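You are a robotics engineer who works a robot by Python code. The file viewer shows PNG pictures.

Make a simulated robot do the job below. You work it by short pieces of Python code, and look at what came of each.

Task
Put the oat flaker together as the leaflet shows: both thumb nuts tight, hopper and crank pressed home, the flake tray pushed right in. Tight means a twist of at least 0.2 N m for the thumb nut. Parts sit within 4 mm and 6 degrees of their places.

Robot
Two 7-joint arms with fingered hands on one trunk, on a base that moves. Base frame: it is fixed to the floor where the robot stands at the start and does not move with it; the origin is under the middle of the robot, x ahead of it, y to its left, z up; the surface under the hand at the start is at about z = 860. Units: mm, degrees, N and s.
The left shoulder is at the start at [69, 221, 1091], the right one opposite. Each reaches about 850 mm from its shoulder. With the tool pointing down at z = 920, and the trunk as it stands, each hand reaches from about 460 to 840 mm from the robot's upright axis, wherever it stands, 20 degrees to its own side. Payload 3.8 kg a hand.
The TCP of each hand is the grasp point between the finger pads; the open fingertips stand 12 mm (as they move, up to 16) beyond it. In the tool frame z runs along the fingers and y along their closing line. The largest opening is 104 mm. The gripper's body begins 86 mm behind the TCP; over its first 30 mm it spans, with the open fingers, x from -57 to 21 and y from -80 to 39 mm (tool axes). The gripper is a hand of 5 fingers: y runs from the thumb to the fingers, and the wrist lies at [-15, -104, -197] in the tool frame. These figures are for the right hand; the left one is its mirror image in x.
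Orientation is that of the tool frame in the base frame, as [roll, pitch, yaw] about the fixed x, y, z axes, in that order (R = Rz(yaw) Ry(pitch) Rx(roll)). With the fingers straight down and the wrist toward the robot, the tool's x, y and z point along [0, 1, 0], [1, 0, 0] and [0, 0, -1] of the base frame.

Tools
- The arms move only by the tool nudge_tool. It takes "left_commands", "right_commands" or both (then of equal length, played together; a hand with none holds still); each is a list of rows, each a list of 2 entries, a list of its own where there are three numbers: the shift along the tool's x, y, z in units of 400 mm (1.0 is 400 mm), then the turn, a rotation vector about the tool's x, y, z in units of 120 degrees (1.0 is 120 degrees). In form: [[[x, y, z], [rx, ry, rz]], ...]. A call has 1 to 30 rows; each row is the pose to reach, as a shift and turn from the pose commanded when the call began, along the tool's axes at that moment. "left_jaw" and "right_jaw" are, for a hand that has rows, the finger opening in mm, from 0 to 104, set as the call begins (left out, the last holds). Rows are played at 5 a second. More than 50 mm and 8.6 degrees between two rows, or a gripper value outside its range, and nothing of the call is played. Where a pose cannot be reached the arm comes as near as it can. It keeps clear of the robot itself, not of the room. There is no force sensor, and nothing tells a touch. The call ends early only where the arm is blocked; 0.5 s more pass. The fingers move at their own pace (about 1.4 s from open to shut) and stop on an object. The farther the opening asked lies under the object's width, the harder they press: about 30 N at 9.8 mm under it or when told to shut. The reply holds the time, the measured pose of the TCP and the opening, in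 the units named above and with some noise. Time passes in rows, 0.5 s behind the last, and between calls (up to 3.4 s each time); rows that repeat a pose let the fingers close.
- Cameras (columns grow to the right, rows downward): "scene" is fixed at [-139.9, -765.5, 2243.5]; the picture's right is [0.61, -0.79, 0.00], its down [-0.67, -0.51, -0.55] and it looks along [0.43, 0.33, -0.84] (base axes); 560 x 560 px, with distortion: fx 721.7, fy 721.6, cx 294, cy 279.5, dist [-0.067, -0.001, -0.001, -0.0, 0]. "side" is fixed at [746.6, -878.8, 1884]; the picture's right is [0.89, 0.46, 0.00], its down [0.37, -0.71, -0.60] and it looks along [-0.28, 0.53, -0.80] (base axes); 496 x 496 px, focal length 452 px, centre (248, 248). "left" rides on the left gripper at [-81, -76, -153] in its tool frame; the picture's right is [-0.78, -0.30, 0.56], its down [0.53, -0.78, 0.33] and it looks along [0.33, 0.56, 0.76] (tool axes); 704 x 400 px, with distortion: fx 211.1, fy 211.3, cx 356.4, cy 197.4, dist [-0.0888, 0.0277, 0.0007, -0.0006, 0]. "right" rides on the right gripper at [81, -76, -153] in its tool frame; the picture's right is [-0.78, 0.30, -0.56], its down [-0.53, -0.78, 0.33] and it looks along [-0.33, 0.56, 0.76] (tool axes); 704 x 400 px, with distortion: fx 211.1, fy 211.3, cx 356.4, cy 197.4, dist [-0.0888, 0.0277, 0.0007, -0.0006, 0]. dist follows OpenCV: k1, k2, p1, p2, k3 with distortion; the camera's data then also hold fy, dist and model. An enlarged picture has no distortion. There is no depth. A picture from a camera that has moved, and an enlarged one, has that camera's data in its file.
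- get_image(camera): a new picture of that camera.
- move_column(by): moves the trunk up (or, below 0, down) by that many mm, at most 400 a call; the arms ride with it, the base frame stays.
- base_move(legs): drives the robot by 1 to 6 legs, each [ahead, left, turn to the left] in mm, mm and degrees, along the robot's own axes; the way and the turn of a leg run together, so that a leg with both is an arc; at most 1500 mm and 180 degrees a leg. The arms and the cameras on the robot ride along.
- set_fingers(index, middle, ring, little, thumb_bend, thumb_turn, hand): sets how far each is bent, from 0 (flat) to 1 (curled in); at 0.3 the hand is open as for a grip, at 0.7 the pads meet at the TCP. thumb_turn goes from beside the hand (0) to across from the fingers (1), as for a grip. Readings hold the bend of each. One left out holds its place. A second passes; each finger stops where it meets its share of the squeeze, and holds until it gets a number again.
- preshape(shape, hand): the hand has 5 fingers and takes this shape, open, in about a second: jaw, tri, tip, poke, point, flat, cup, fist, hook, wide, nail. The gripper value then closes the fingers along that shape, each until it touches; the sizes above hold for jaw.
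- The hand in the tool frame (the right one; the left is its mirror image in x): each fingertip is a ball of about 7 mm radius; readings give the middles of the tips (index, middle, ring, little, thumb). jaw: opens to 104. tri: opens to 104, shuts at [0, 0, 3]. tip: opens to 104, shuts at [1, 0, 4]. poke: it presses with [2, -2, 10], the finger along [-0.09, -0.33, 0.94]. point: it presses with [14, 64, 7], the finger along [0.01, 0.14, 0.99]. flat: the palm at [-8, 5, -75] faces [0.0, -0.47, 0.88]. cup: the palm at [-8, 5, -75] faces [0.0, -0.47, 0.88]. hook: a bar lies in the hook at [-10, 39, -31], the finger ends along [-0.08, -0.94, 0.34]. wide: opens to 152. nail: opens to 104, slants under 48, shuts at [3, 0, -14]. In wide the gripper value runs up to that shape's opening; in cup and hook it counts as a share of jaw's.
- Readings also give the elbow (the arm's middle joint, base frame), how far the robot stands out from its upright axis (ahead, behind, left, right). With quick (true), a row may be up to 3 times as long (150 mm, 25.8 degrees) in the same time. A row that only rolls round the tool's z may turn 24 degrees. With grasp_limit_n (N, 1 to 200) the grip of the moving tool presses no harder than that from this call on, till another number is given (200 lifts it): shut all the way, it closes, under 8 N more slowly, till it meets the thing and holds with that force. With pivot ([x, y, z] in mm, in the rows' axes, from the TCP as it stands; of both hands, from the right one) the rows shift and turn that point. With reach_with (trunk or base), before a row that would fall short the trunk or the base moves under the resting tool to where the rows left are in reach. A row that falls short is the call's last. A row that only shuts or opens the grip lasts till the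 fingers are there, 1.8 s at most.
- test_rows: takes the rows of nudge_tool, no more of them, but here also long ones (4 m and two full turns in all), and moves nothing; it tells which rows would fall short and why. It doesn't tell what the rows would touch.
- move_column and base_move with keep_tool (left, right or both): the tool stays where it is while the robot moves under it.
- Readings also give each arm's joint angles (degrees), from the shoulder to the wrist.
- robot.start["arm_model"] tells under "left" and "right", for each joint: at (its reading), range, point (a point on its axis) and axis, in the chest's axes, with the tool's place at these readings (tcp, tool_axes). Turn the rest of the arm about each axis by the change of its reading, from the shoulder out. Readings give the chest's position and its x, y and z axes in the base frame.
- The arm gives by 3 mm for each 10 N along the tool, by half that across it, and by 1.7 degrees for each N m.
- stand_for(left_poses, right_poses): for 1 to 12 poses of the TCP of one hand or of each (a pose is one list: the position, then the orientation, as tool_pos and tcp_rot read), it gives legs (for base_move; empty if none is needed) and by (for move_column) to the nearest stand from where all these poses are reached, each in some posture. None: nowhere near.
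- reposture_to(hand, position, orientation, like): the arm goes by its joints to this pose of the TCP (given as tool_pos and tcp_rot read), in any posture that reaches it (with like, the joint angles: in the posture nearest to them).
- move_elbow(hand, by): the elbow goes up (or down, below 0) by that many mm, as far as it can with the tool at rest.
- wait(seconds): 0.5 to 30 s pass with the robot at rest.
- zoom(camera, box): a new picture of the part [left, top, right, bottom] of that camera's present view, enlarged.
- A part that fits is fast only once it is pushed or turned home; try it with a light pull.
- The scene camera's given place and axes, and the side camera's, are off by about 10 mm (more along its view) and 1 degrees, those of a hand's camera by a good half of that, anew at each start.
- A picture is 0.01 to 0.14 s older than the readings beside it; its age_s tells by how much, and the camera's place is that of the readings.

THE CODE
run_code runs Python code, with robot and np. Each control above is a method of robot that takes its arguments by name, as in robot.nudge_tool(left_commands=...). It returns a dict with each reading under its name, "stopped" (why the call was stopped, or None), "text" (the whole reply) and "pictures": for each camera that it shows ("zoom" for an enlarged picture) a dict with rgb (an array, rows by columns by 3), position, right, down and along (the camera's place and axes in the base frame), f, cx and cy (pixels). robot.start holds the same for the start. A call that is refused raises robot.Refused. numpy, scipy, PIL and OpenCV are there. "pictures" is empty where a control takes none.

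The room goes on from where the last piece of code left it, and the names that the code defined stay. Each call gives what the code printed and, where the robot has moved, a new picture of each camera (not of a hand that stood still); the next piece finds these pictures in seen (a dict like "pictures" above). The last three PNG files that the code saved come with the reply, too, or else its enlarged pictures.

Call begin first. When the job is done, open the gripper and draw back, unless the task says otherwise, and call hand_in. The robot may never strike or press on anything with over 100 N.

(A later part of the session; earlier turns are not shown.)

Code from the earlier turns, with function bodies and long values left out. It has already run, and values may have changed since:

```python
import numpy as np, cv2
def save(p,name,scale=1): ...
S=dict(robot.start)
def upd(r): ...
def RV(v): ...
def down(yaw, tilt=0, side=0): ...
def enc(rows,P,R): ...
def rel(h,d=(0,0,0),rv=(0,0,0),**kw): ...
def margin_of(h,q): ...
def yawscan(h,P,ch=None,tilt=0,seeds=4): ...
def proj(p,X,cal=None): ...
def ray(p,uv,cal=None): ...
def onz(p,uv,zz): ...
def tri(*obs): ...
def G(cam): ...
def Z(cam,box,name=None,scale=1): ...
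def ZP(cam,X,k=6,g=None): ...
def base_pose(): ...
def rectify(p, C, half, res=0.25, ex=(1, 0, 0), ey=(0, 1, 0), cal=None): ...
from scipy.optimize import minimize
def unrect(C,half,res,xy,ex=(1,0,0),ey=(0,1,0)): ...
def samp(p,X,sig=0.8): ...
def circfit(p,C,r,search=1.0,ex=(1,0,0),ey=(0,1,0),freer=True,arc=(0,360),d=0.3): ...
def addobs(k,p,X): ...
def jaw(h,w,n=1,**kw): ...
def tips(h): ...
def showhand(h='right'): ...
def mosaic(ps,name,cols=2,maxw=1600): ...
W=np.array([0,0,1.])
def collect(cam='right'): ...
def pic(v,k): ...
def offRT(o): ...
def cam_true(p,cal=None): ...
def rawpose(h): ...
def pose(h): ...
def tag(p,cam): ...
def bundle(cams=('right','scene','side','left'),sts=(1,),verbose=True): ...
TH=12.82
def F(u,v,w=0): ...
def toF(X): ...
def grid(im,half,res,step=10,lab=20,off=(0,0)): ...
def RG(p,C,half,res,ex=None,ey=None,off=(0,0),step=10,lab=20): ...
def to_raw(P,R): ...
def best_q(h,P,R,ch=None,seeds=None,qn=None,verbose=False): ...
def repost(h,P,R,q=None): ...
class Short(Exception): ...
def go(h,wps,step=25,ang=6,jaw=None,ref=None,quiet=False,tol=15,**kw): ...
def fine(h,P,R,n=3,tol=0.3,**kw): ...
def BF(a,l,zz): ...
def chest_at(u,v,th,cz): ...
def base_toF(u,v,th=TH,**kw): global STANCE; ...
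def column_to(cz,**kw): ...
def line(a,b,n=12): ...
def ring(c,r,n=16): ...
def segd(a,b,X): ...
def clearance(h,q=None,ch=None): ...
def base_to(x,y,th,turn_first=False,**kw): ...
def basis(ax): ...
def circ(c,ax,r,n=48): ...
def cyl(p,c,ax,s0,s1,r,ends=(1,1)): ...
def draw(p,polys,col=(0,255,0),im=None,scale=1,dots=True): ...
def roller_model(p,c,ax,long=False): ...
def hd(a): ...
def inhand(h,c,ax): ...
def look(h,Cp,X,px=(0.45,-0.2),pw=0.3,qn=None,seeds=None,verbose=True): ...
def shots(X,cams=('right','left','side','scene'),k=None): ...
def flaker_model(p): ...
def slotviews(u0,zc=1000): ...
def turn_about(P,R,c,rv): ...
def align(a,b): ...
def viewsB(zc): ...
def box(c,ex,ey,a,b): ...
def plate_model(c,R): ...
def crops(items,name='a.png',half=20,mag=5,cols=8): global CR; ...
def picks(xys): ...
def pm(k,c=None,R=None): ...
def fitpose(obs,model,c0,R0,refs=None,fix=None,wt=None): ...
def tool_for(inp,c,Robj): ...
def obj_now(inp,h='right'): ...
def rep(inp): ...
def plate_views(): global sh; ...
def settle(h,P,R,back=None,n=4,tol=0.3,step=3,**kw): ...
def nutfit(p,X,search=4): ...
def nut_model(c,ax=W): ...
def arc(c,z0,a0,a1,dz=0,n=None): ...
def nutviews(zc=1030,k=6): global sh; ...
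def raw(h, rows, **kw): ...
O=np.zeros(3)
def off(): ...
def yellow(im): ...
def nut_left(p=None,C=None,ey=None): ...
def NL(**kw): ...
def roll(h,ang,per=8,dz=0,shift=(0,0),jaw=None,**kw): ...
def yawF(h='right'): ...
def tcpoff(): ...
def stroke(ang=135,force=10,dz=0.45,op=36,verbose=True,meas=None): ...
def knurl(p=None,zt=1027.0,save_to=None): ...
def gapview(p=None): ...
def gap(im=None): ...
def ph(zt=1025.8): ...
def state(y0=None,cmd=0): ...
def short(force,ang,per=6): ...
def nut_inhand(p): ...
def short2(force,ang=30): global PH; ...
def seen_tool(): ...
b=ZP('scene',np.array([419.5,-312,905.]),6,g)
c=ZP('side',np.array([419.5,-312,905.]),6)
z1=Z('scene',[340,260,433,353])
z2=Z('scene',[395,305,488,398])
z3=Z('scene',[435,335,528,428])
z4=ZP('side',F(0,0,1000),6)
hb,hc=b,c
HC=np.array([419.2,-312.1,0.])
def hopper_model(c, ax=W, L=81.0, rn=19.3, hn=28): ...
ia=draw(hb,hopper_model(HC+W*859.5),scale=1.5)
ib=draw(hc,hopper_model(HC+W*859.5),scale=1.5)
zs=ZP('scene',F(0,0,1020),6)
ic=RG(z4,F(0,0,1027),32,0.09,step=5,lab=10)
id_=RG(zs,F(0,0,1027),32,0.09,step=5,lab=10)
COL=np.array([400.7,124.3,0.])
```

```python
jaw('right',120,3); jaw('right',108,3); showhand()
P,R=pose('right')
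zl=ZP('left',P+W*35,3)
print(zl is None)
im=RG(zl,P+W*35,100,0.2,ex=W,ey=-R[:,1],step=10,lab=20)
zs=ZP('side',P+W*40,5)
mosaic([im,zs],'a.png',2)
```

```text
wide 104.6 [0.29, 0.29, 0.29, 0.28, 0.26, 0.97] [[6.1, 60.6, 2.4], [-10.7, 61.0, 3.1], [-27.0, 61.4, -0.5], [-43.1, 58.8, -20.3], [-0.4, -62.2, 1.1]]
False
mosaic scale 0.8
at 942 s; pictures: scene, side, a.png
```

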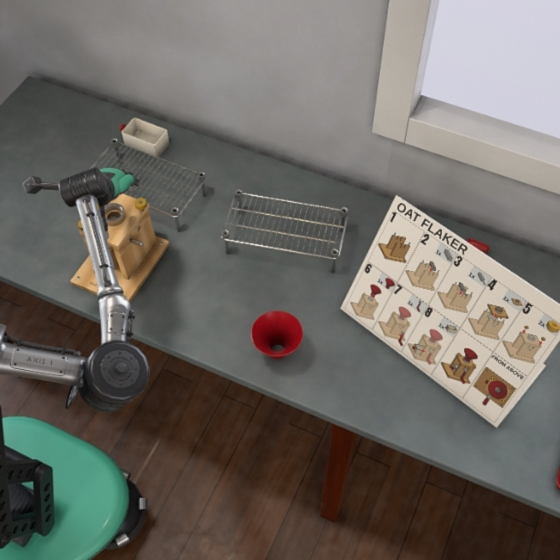

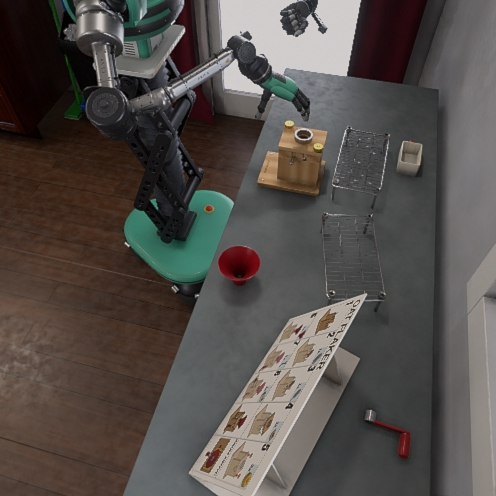

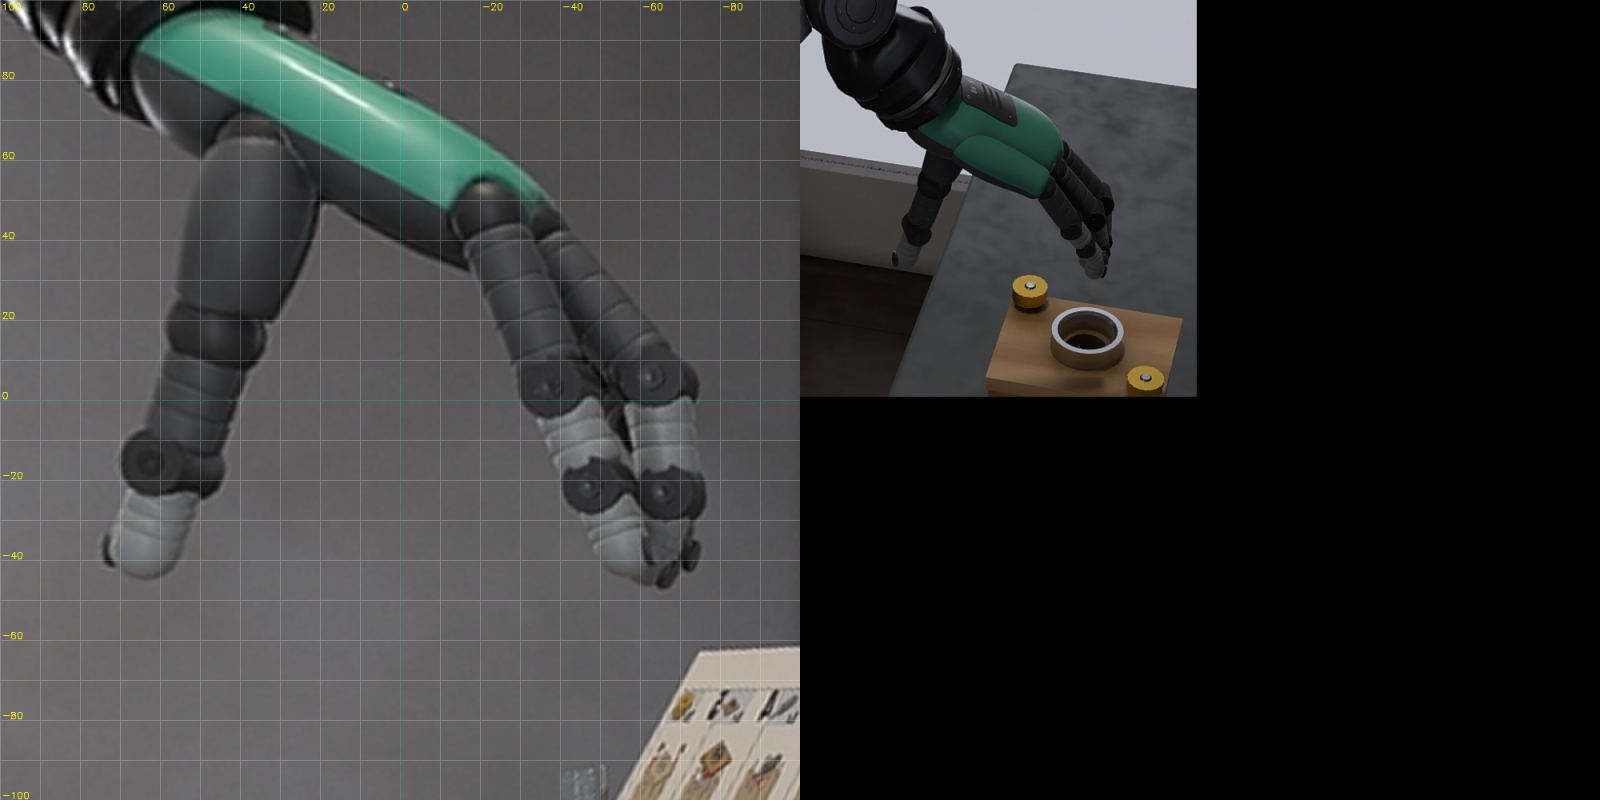

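```python
Rh=down(TH-10)
Ph=HC+W*935.5-Rh@np.array([-5,0,0])
go('right',[(F(-78,-250,1120),down(TH+5)),(Ph+W*70,Rh)],jaw=140)
go('right',(Ph+W*15,Rh),step=12)
sh=shots(HC+W*935,('right','side','scene'),{'right':1.6,'side':6,'scene':6})
ims=[draw(p,hopper_model(HC+W*859.5)) for p in sh.values() if p is not None]
mosaic(ims,'a.png',2); showhand()
```

```text
right at [ 415.73 -307.29 1007.76] err [-3.22 -0.18  2.26] [ 0.   -0.1  -0.04] open 140.5 q [  5.  84. -28.  82.  82. -30.   7.]
right at [ 420.23 -309.    948.16] err [ 1.28 -1.89 -2.34] [-0.1  -0.   -0.04] open 140.5 q [  8.  74. -29.  74.  78. -30.   2.]
wide 140.5 [0.19, 0.2, 0.18, 0.06, 0.0, 1.0] [[6.7, 77.2, -9.0], [-10.8, 77.1, -8.6], [-26.2, 76.4, -11.0], [-43.5, 73.4, -31.5], [0.2, -78.5, -9.2]]
at 948 s; pictures: scene, right, side, a.png
```

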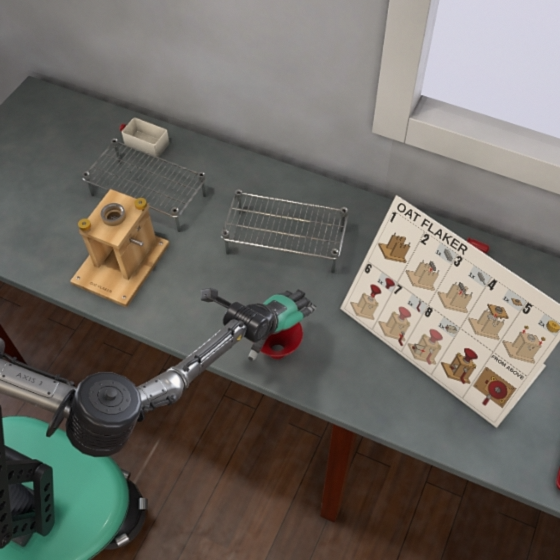

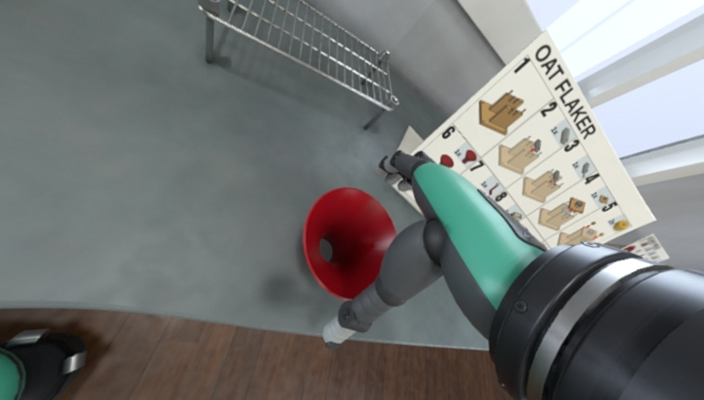

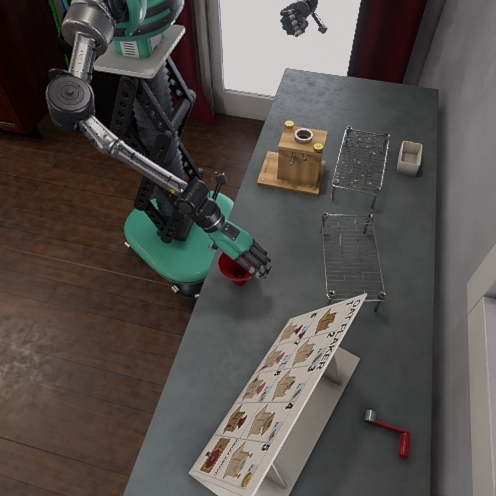

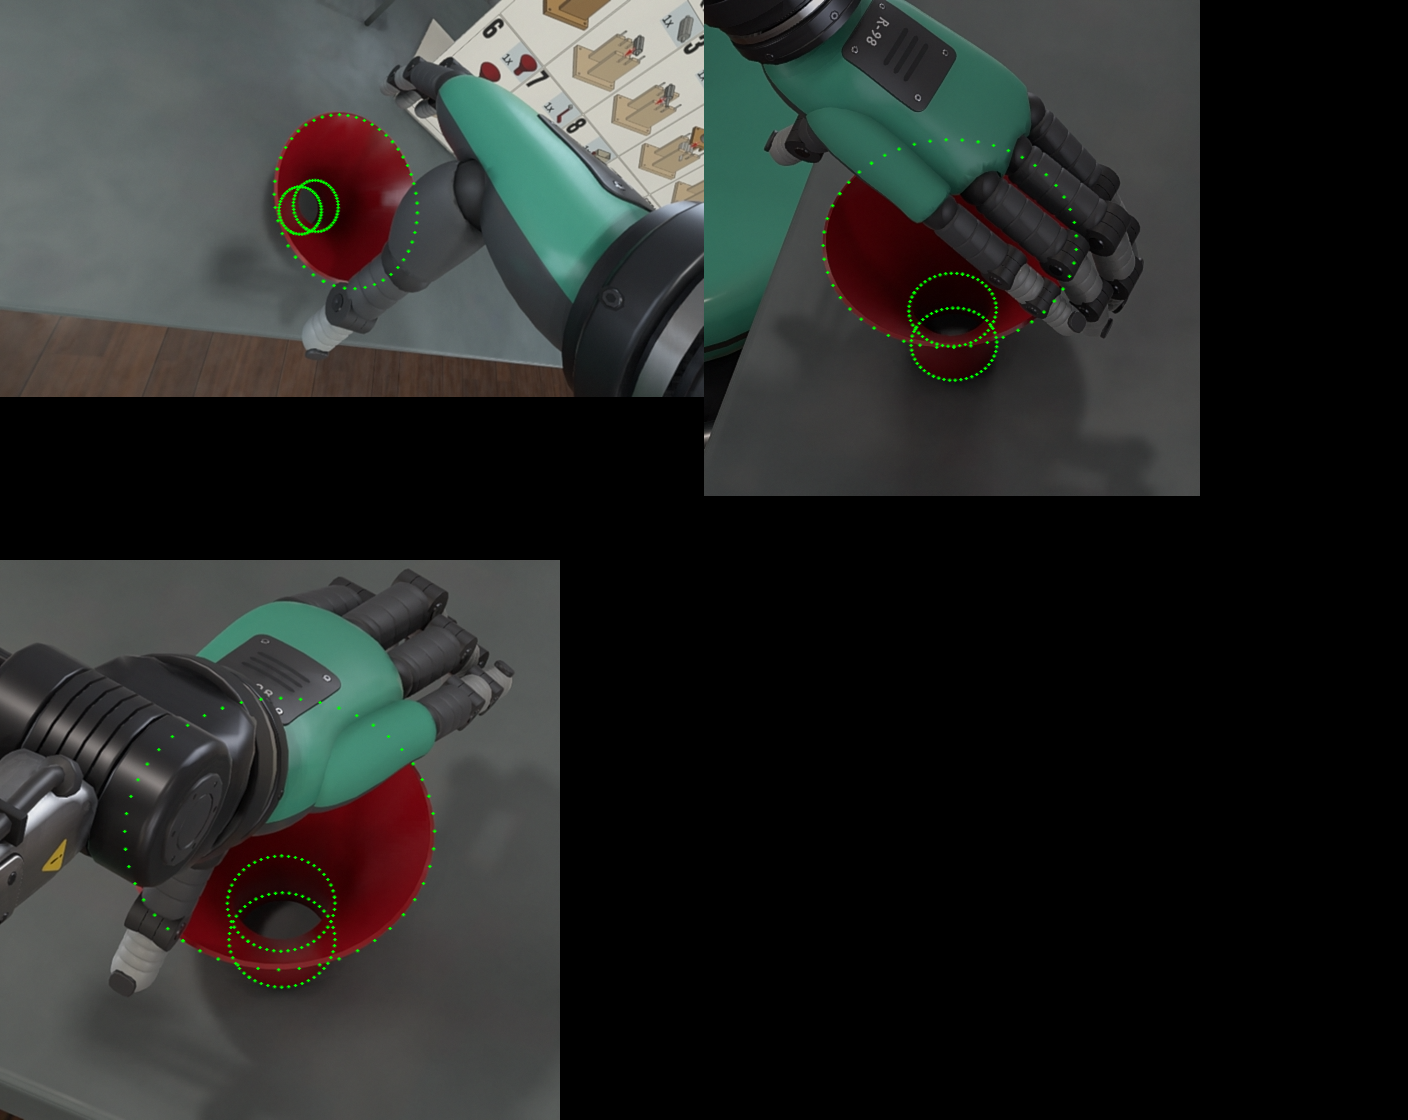

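```python
p=sh['right']
c1=circfit(p,HC+W*940.5,54,search=3,d=0.6,arc=(-30,170),freer=False); print(c1, c1[0]-HC)
c2=circfit(p,HC+W*940.5,54,search=3,d=0.6,arc=(-30,170)); print(c2)
im=RG(p,HC+W*940.5,70,0.15,ex=np.array([1,0,0.]),ey=np.array([0,1,0.]),step=6,lab=18); save(im,'a.png')
```

```text
(array([ 420.67, -311.1 ,  940.5 ]), 54, np.float64(6.689123973341641)) [  1.47   1.   940.5 ]
(array([ 420.66, -310.97,  940.5 ]), np.float64(53.86512416034427), np.float64(6.702104487587381))
at 948 s; pictures: a.png
```

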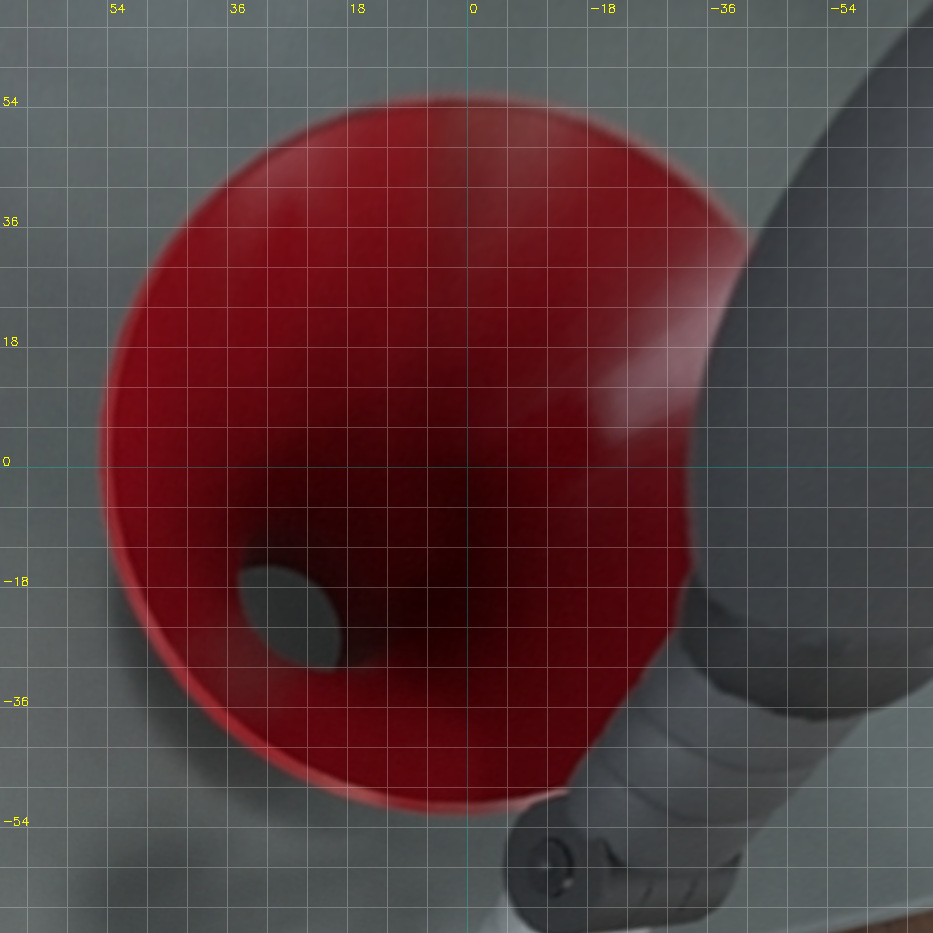

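```python
Ph=np.array([420.4,-311.2,935.0])-Rh@np.array([-5,0,0])
go('right',(Ph,Rh),step=6,jaw=130)
go('right',(Ph,Rh),step=6)
jaw('right',120,2,grasp_limit_n=6); showhand()
jaw('right',96,8,grasp_limit_n=6); showhand()
jaw('right',96,3,grasp_limit_n=11); showhand()
sh=shots(HC+W*935,('right','side','scene'),{'right':1.8,'side':6,'scene':6})
ims=[draw(p,hopper_model(HC+W*859.5)) for p in sh.values() if p is not None]
mosaic(ims,'a.png',2)
```

```text
right at [ 419.94 -304.59  935.06] err [-0.21  1.61  0.06] [-0.1  -0.   -0.04] open 131.3 q [  9.  71. -30.  72.  76. -29.   1.]
right at [ 419.73 -307.49  935.56] err [-0.42 -1.29  0.56] [-0.1  -0.   -0.04] open 131.3 q [  9.  71. -30.  71.  77. -29.   1.]
wide 121.0 [0.27, 0.26, 0.25, 0.21, 0.01, 0.98] [[6.5, 65.7, -1.1], [-11.7, 66.2, -0.7], [-27.0, 68.4, -3.5], [-42.3, 63.6, -25.0], [-0.7, -66.7, -3.7]]
wide 104.2 [0.31, 0.33, 0.35, 0.36, 0.34, 0.97] [[6.2, 59.0, 2.3], [-11.3, 55.1, 4.0], [-26.9, 52.7, -1.4], [-42.9, 51.6, -15.8], [0.2, -61.1, 1.3]]
wide 103.6 [0.3, 0.33, 0.35, 0.36, 0.33, 0.98] [[7.2, 58.3, 1.7], [-11.3, 55.1, 4.0], [-27.5, 52.8, 1.2], [-42.9, 51.6, -15.8], [-0.7, -61.6, 1.2]]
at 954 s; pictures: scene, right, side, a.png
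```

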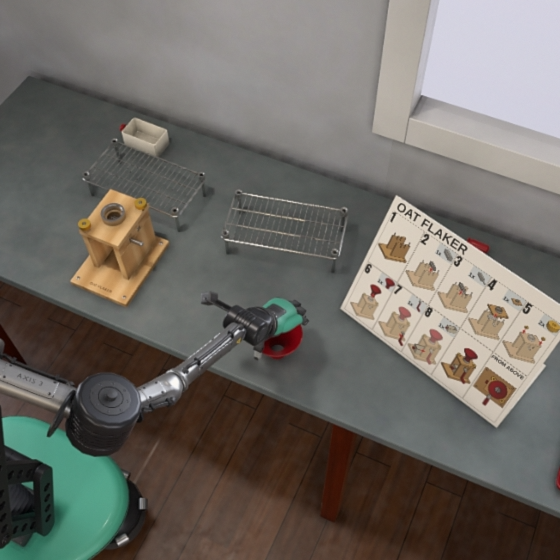

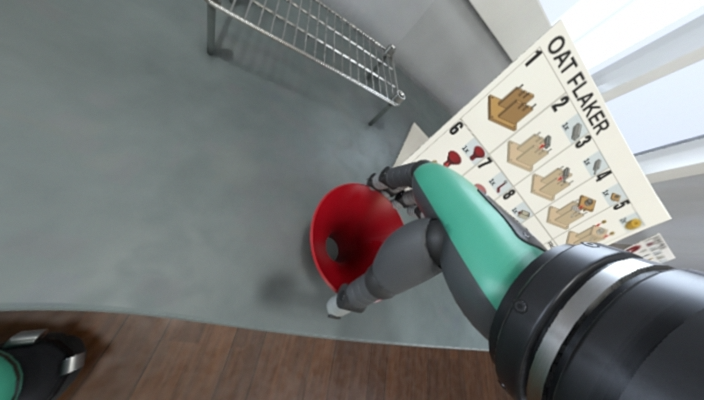

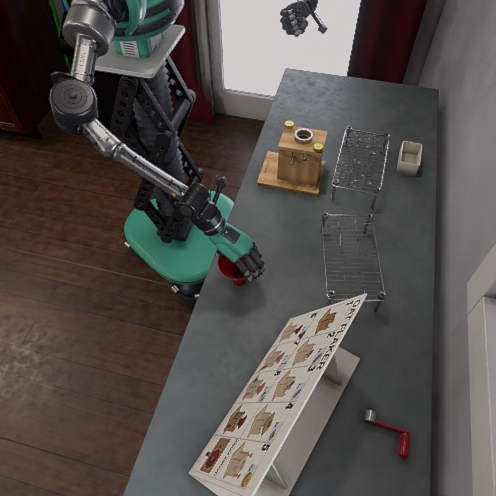

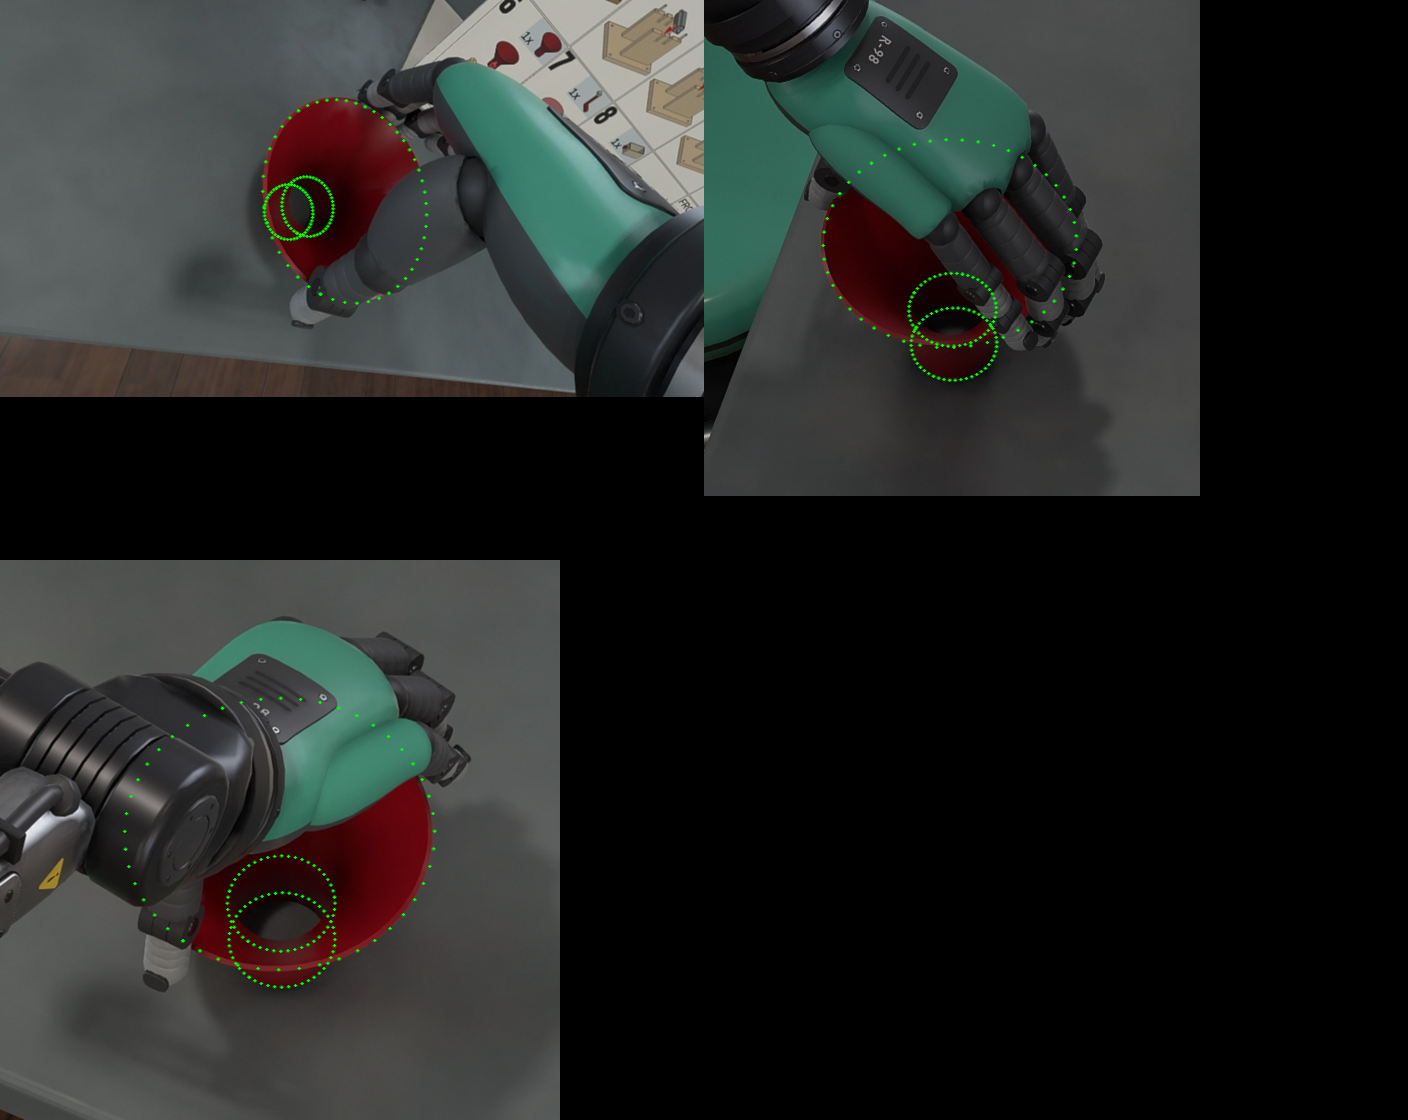

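```python
jaw('right',86,5,grasp_limit_n=11); showhand()
P0,R0_=pose('right')
raw('right',[(W*k,O) for k in (2,4,6,8,10)]); showhand(); print(pose('right')[0]-P0)
sh=shots(HC+W*935,('right','side','scene'),{'right':1.8,'side':6,'scene':6})
ims=[draw(p,hopper_model(HC+W*869.5)) for p in sh.values() if p is not None]
mosaic(ims,'a.png',2)
```

```text
wide 103.2 [0.31, 0.33, 0.35, 0.36, 0.3, 0.98] [[7.2, 58.3, 1.7], [-11.3, 55.1, 4.0], [-27.3, 52.2, 0.9], [-42.9, 51.6, -15.8], [-0.7, -61.6, 1.2]]
wide 92.0 [0.37, 0.38, 0.37, 0.37, 0.35, 0.99] [[5.0, 46.1, 6.0], [-11.5, 47.7, 4.2], [-26.6, 50.3, 1.1], [-42.9, 51.6, -15.8], [0.0, -41.5, 5.7]]
[ 1.2 -0.8  9.3]
at 957 s; pictures: scene, right, side, a.png
```

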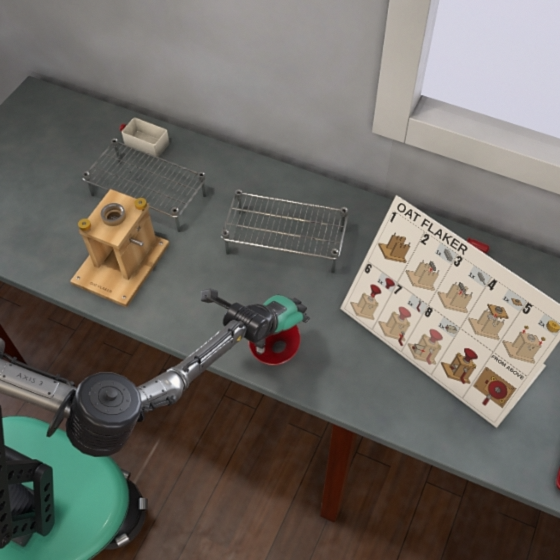

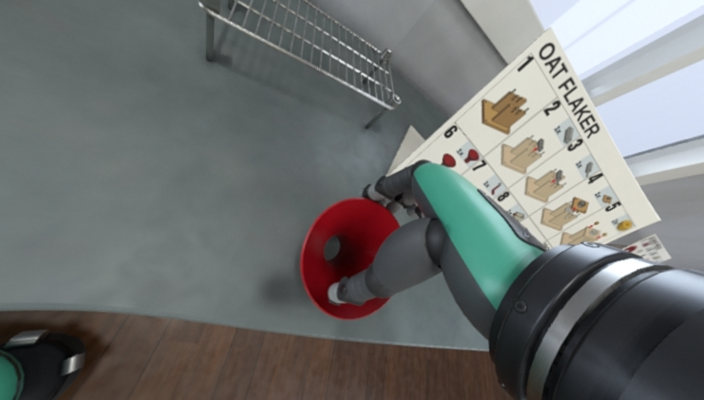

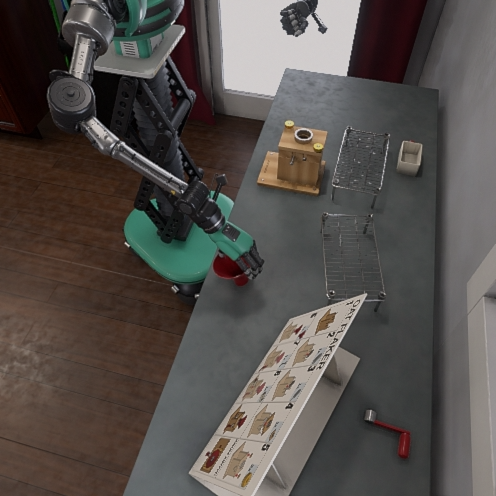

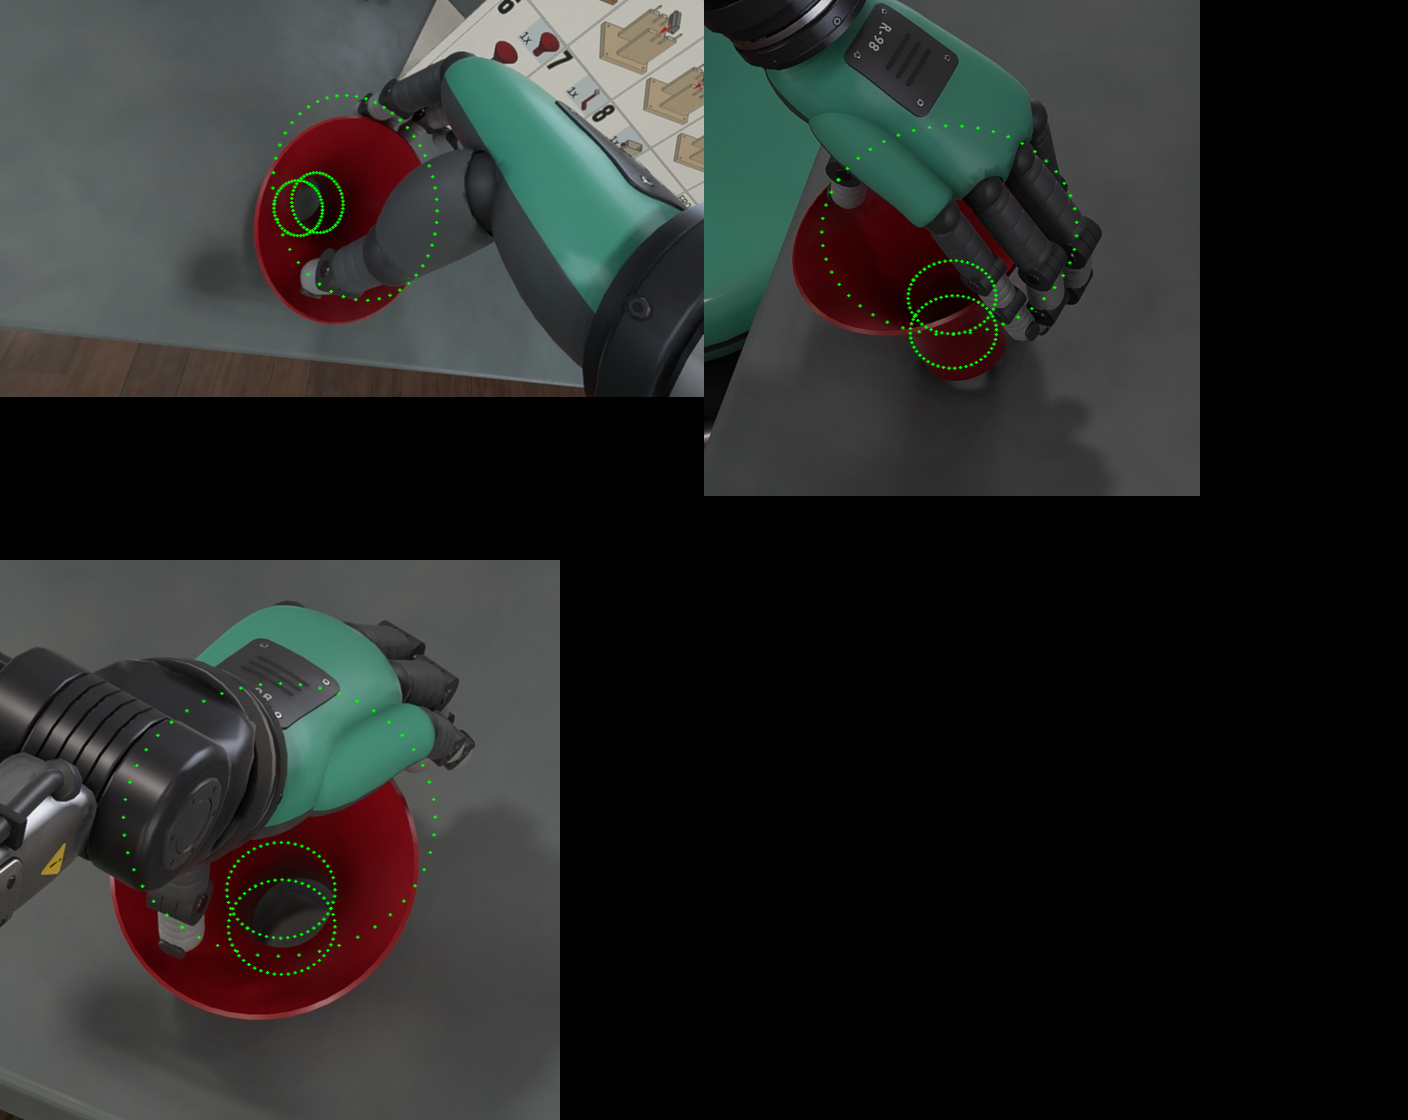

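```python
def rimfit(ps,c0,ax0,masks=None,search=0):
    # fits rim circle (centre, axis) to red-silhouette edges
    t=np.radians(np.arange(0,360,4))
    def sc(v):
        c=c0+v[:3]; ax=RV([v[3],v[4],0])@ax0; ax,a,b=basis(ax); a=np.cross([0,1,0.],ax); a/=np.linalg.norm(a); b=np.cross(ax,a)
        D=np.cos(t)[:,None]*a+np.sin(t)[:,None]*b; s=0
        for p in ps:
            i=samp(p,c+D*(54-dd)); o=samp(p,c+D*(54+dd))
            red=lambda x:(x[:,0]-(x[:,1]+x[:,2])/2)/(x.sum(1)/3+15)
            s+=np.clip(red(i)-red(o),-0.3,0.5).mean()
        return -s
    v=np.zeros(5)
    for dd in (4,2,0.8):
        o=minimize(sc,v,method='Nelder-Mead',options=dict(xatol=.02,fatol=1e-5,maxfev=900,initial_simplex=v+np.vstack([np.zeros(5),dd*np.eye(5)]))); v=o.x
    ax=RV([v[3],v[4],0])@ax0
    return c0+v[:3],ax,-o.fun
c_,ax_,s_=rimfit(list(sh.values()),HC+np.array([-17,0,942.]),RV([0,-12,0])@W)
print(c_,ax_,np.degrees(np.arccos(ax_[2])),s_,'neck end',c_-81*ax_)
mosaic([draw(p,hopper_model(c_-81*ax_,ax_)) for p in sh.values()],'a.png',2)
```

```text
[ 404.34 -316.54  942.57] [-0.28 -0.07  0.96] 16.924406394595188 0.8205909774446609 neck end [ 427.22 -310.83  865.08]
at 957 s; pictures: a.png
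```

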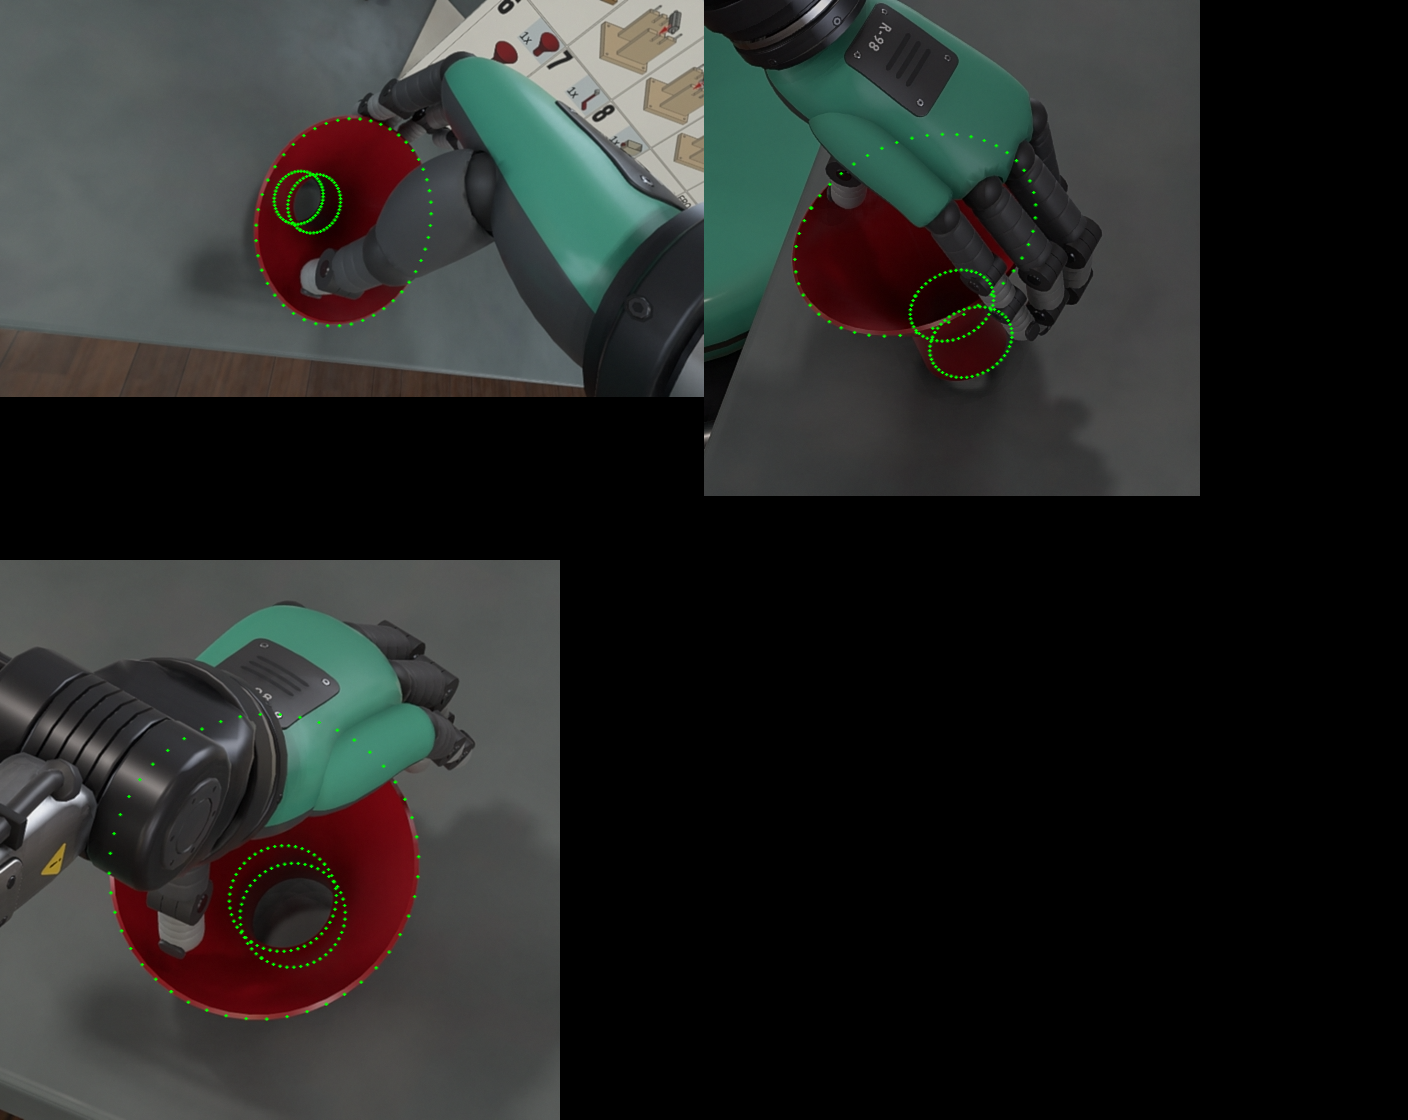

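```python
P,R=pose('right'); d=np.array([0.97,0.24,0]); 
raw('right',[(d*27*k/27,O) for k in range(1,28)])
upd(robot.wait(seconds=1))
sh=shots(HC+W*935,('right','side','scene'),{'right':1.8,'side':6,'scene':6})
c_,ax_,s_=rimfit(list(sh.values()),np.array([425,-311,941.]),W)
print(c_,ax_,np.degrees(np.arccos(ax_[2])),s_,'neck end',c_-81*ax_); showhand()
mosaic([draw(p,hopper_model(c_-81*ax_,ax_)) for p in sh.values()],'a.png',2)
```

```text
[ 427.57 -313.17  941.46] [-0.   -0.01  1.  ] 0.6060673599662615 0.8235192227516801 neck end [ 427.92 -312.39  860.46]
wide 86.0 [0.37, 0.37, 0.37, 0.37, 0.38, 0.98] [[5.8, 50.1, 3.6], [-11.2, 50.5, 4.2], [-26.3, 51.1, 0.2], [-42.8, 50.6, -15.9], [0.2, -51.5, 3.4]]
at 964 s; pictures: scene, right, side, a.png
```

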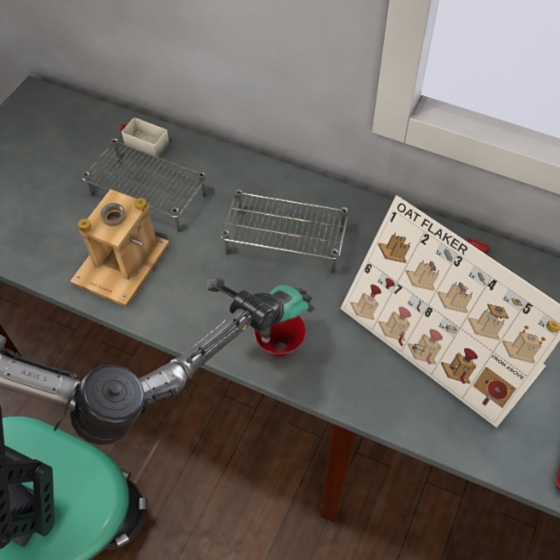

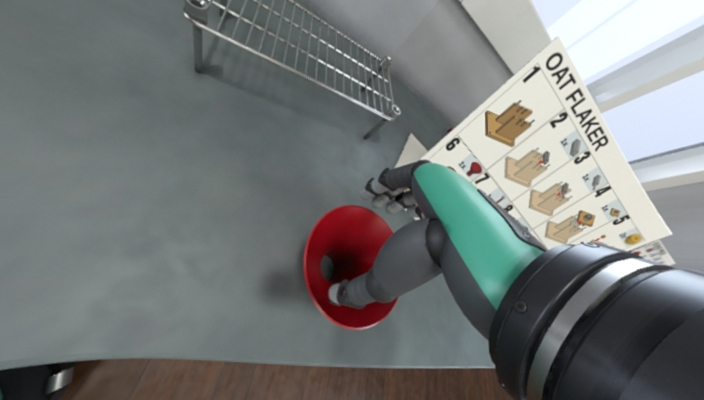

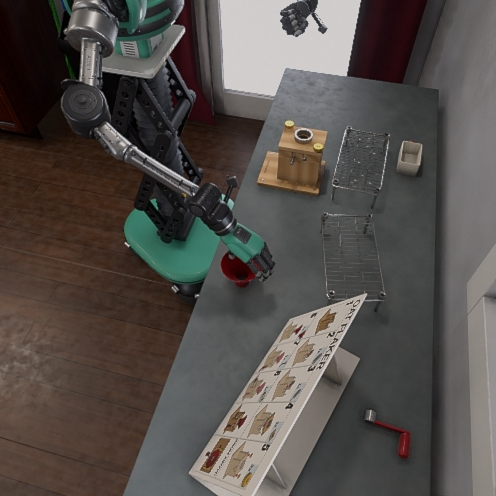

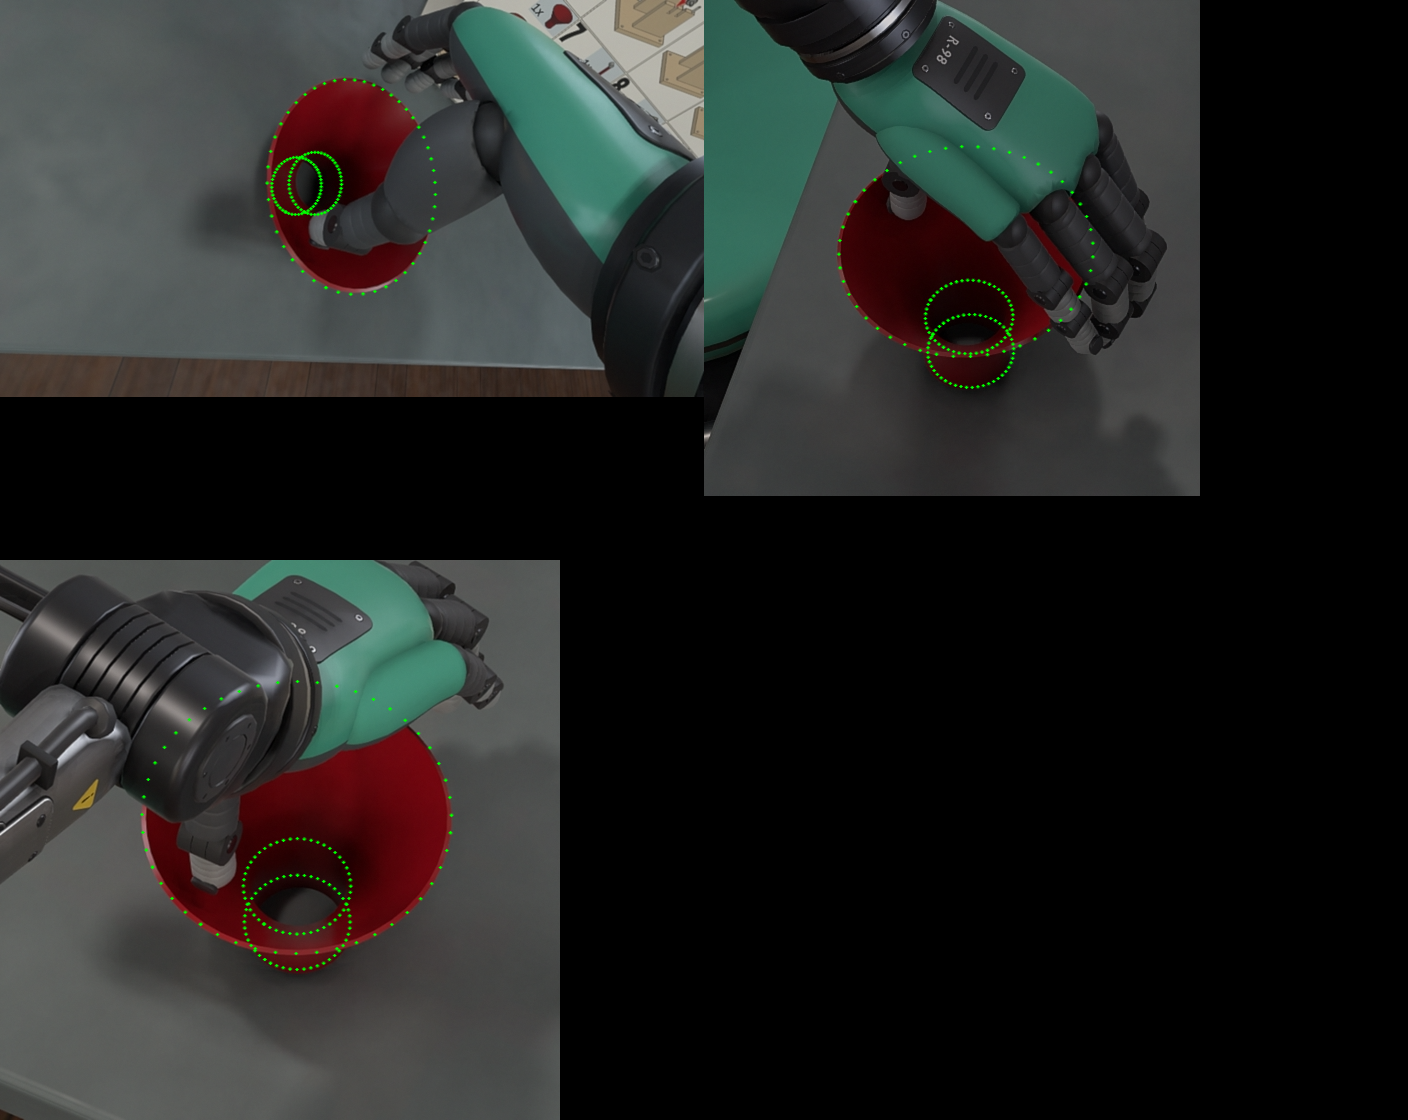

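```python
rel('right',W*70,step=8)
upd(robot.preshape(shape='tri',hand='right'))
jaw('right',30,6); showhand()
jaw('right',2,6,grasp_limit_n=10); showhand()
jaw('right',30,6)
go('right',(np.array([340,-300,1030.]),down(TH-10,30)))
HC=np.array([427.7,-312.8,0])
sh=shots(HC+W*905,('right','left','side','scene'),{'right':3,'left':6,'side':6,'scene':6})
c_,ax_,s_=rimfit([sh[k] for k in ('right','side','scene')],HC+W*941,W); print(c_,ax_)
def hopper_full(p,c,ax=W,L=81.0,rn=19.0,hn=28):
    c=np.array(c,float); ax=np.array(ax,float)
    return hopper_model(c,ax,L,rn,hn)+[circ(c+ax*(hn+(L-hn)*0.5),ax,(rn+54)/2)]
mosaic([draw(p,hopper_full(p,HC+W*859.7)) for p in sh.values() if p is not None],'a.png',2)
```

```text
right at [ 446.85 -300.65 1015.16] err [ 0.3 -0.9 -0.2] [-0.1  0.1 -0.1] open 86.0 q [ 15.  76. -27.  76.  76. -39.   4.]
tri 30.9 [0.59, 0.59, 0.95, 0.96, 0.58, 1.0] [[8.1, 21.8, 3.8], [-8.4, 22.0, 4.1], [-24.6, -7.0, -55.2], [-36.4, -8.2, -61.2], [0.4, -22.5, 3.6]]
tri 0.0 [0.71, 0.71, 1.0, 1.0, 0.7, 1.0] [[9.0, 3.4, 4.1], [-9.0, 2.7, 3.9], [-24.9, -6.7, -64.0], [-36.8, -5.3, -69.8], [-1.4, -2.4, 1.9]]
right at [ 339.05 -299.13 1033.06] err [-0.95  0.87  3.06] [0.19 0.11 0.26] open 28.0 q [ 105.  117. -137.  106.  -67.   -9.  142.]
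[ 427.26 -313.38  940.53] [ 0.03 -0.    1.  ]
at 977 s; pictures: scene, right, side, a.png
```

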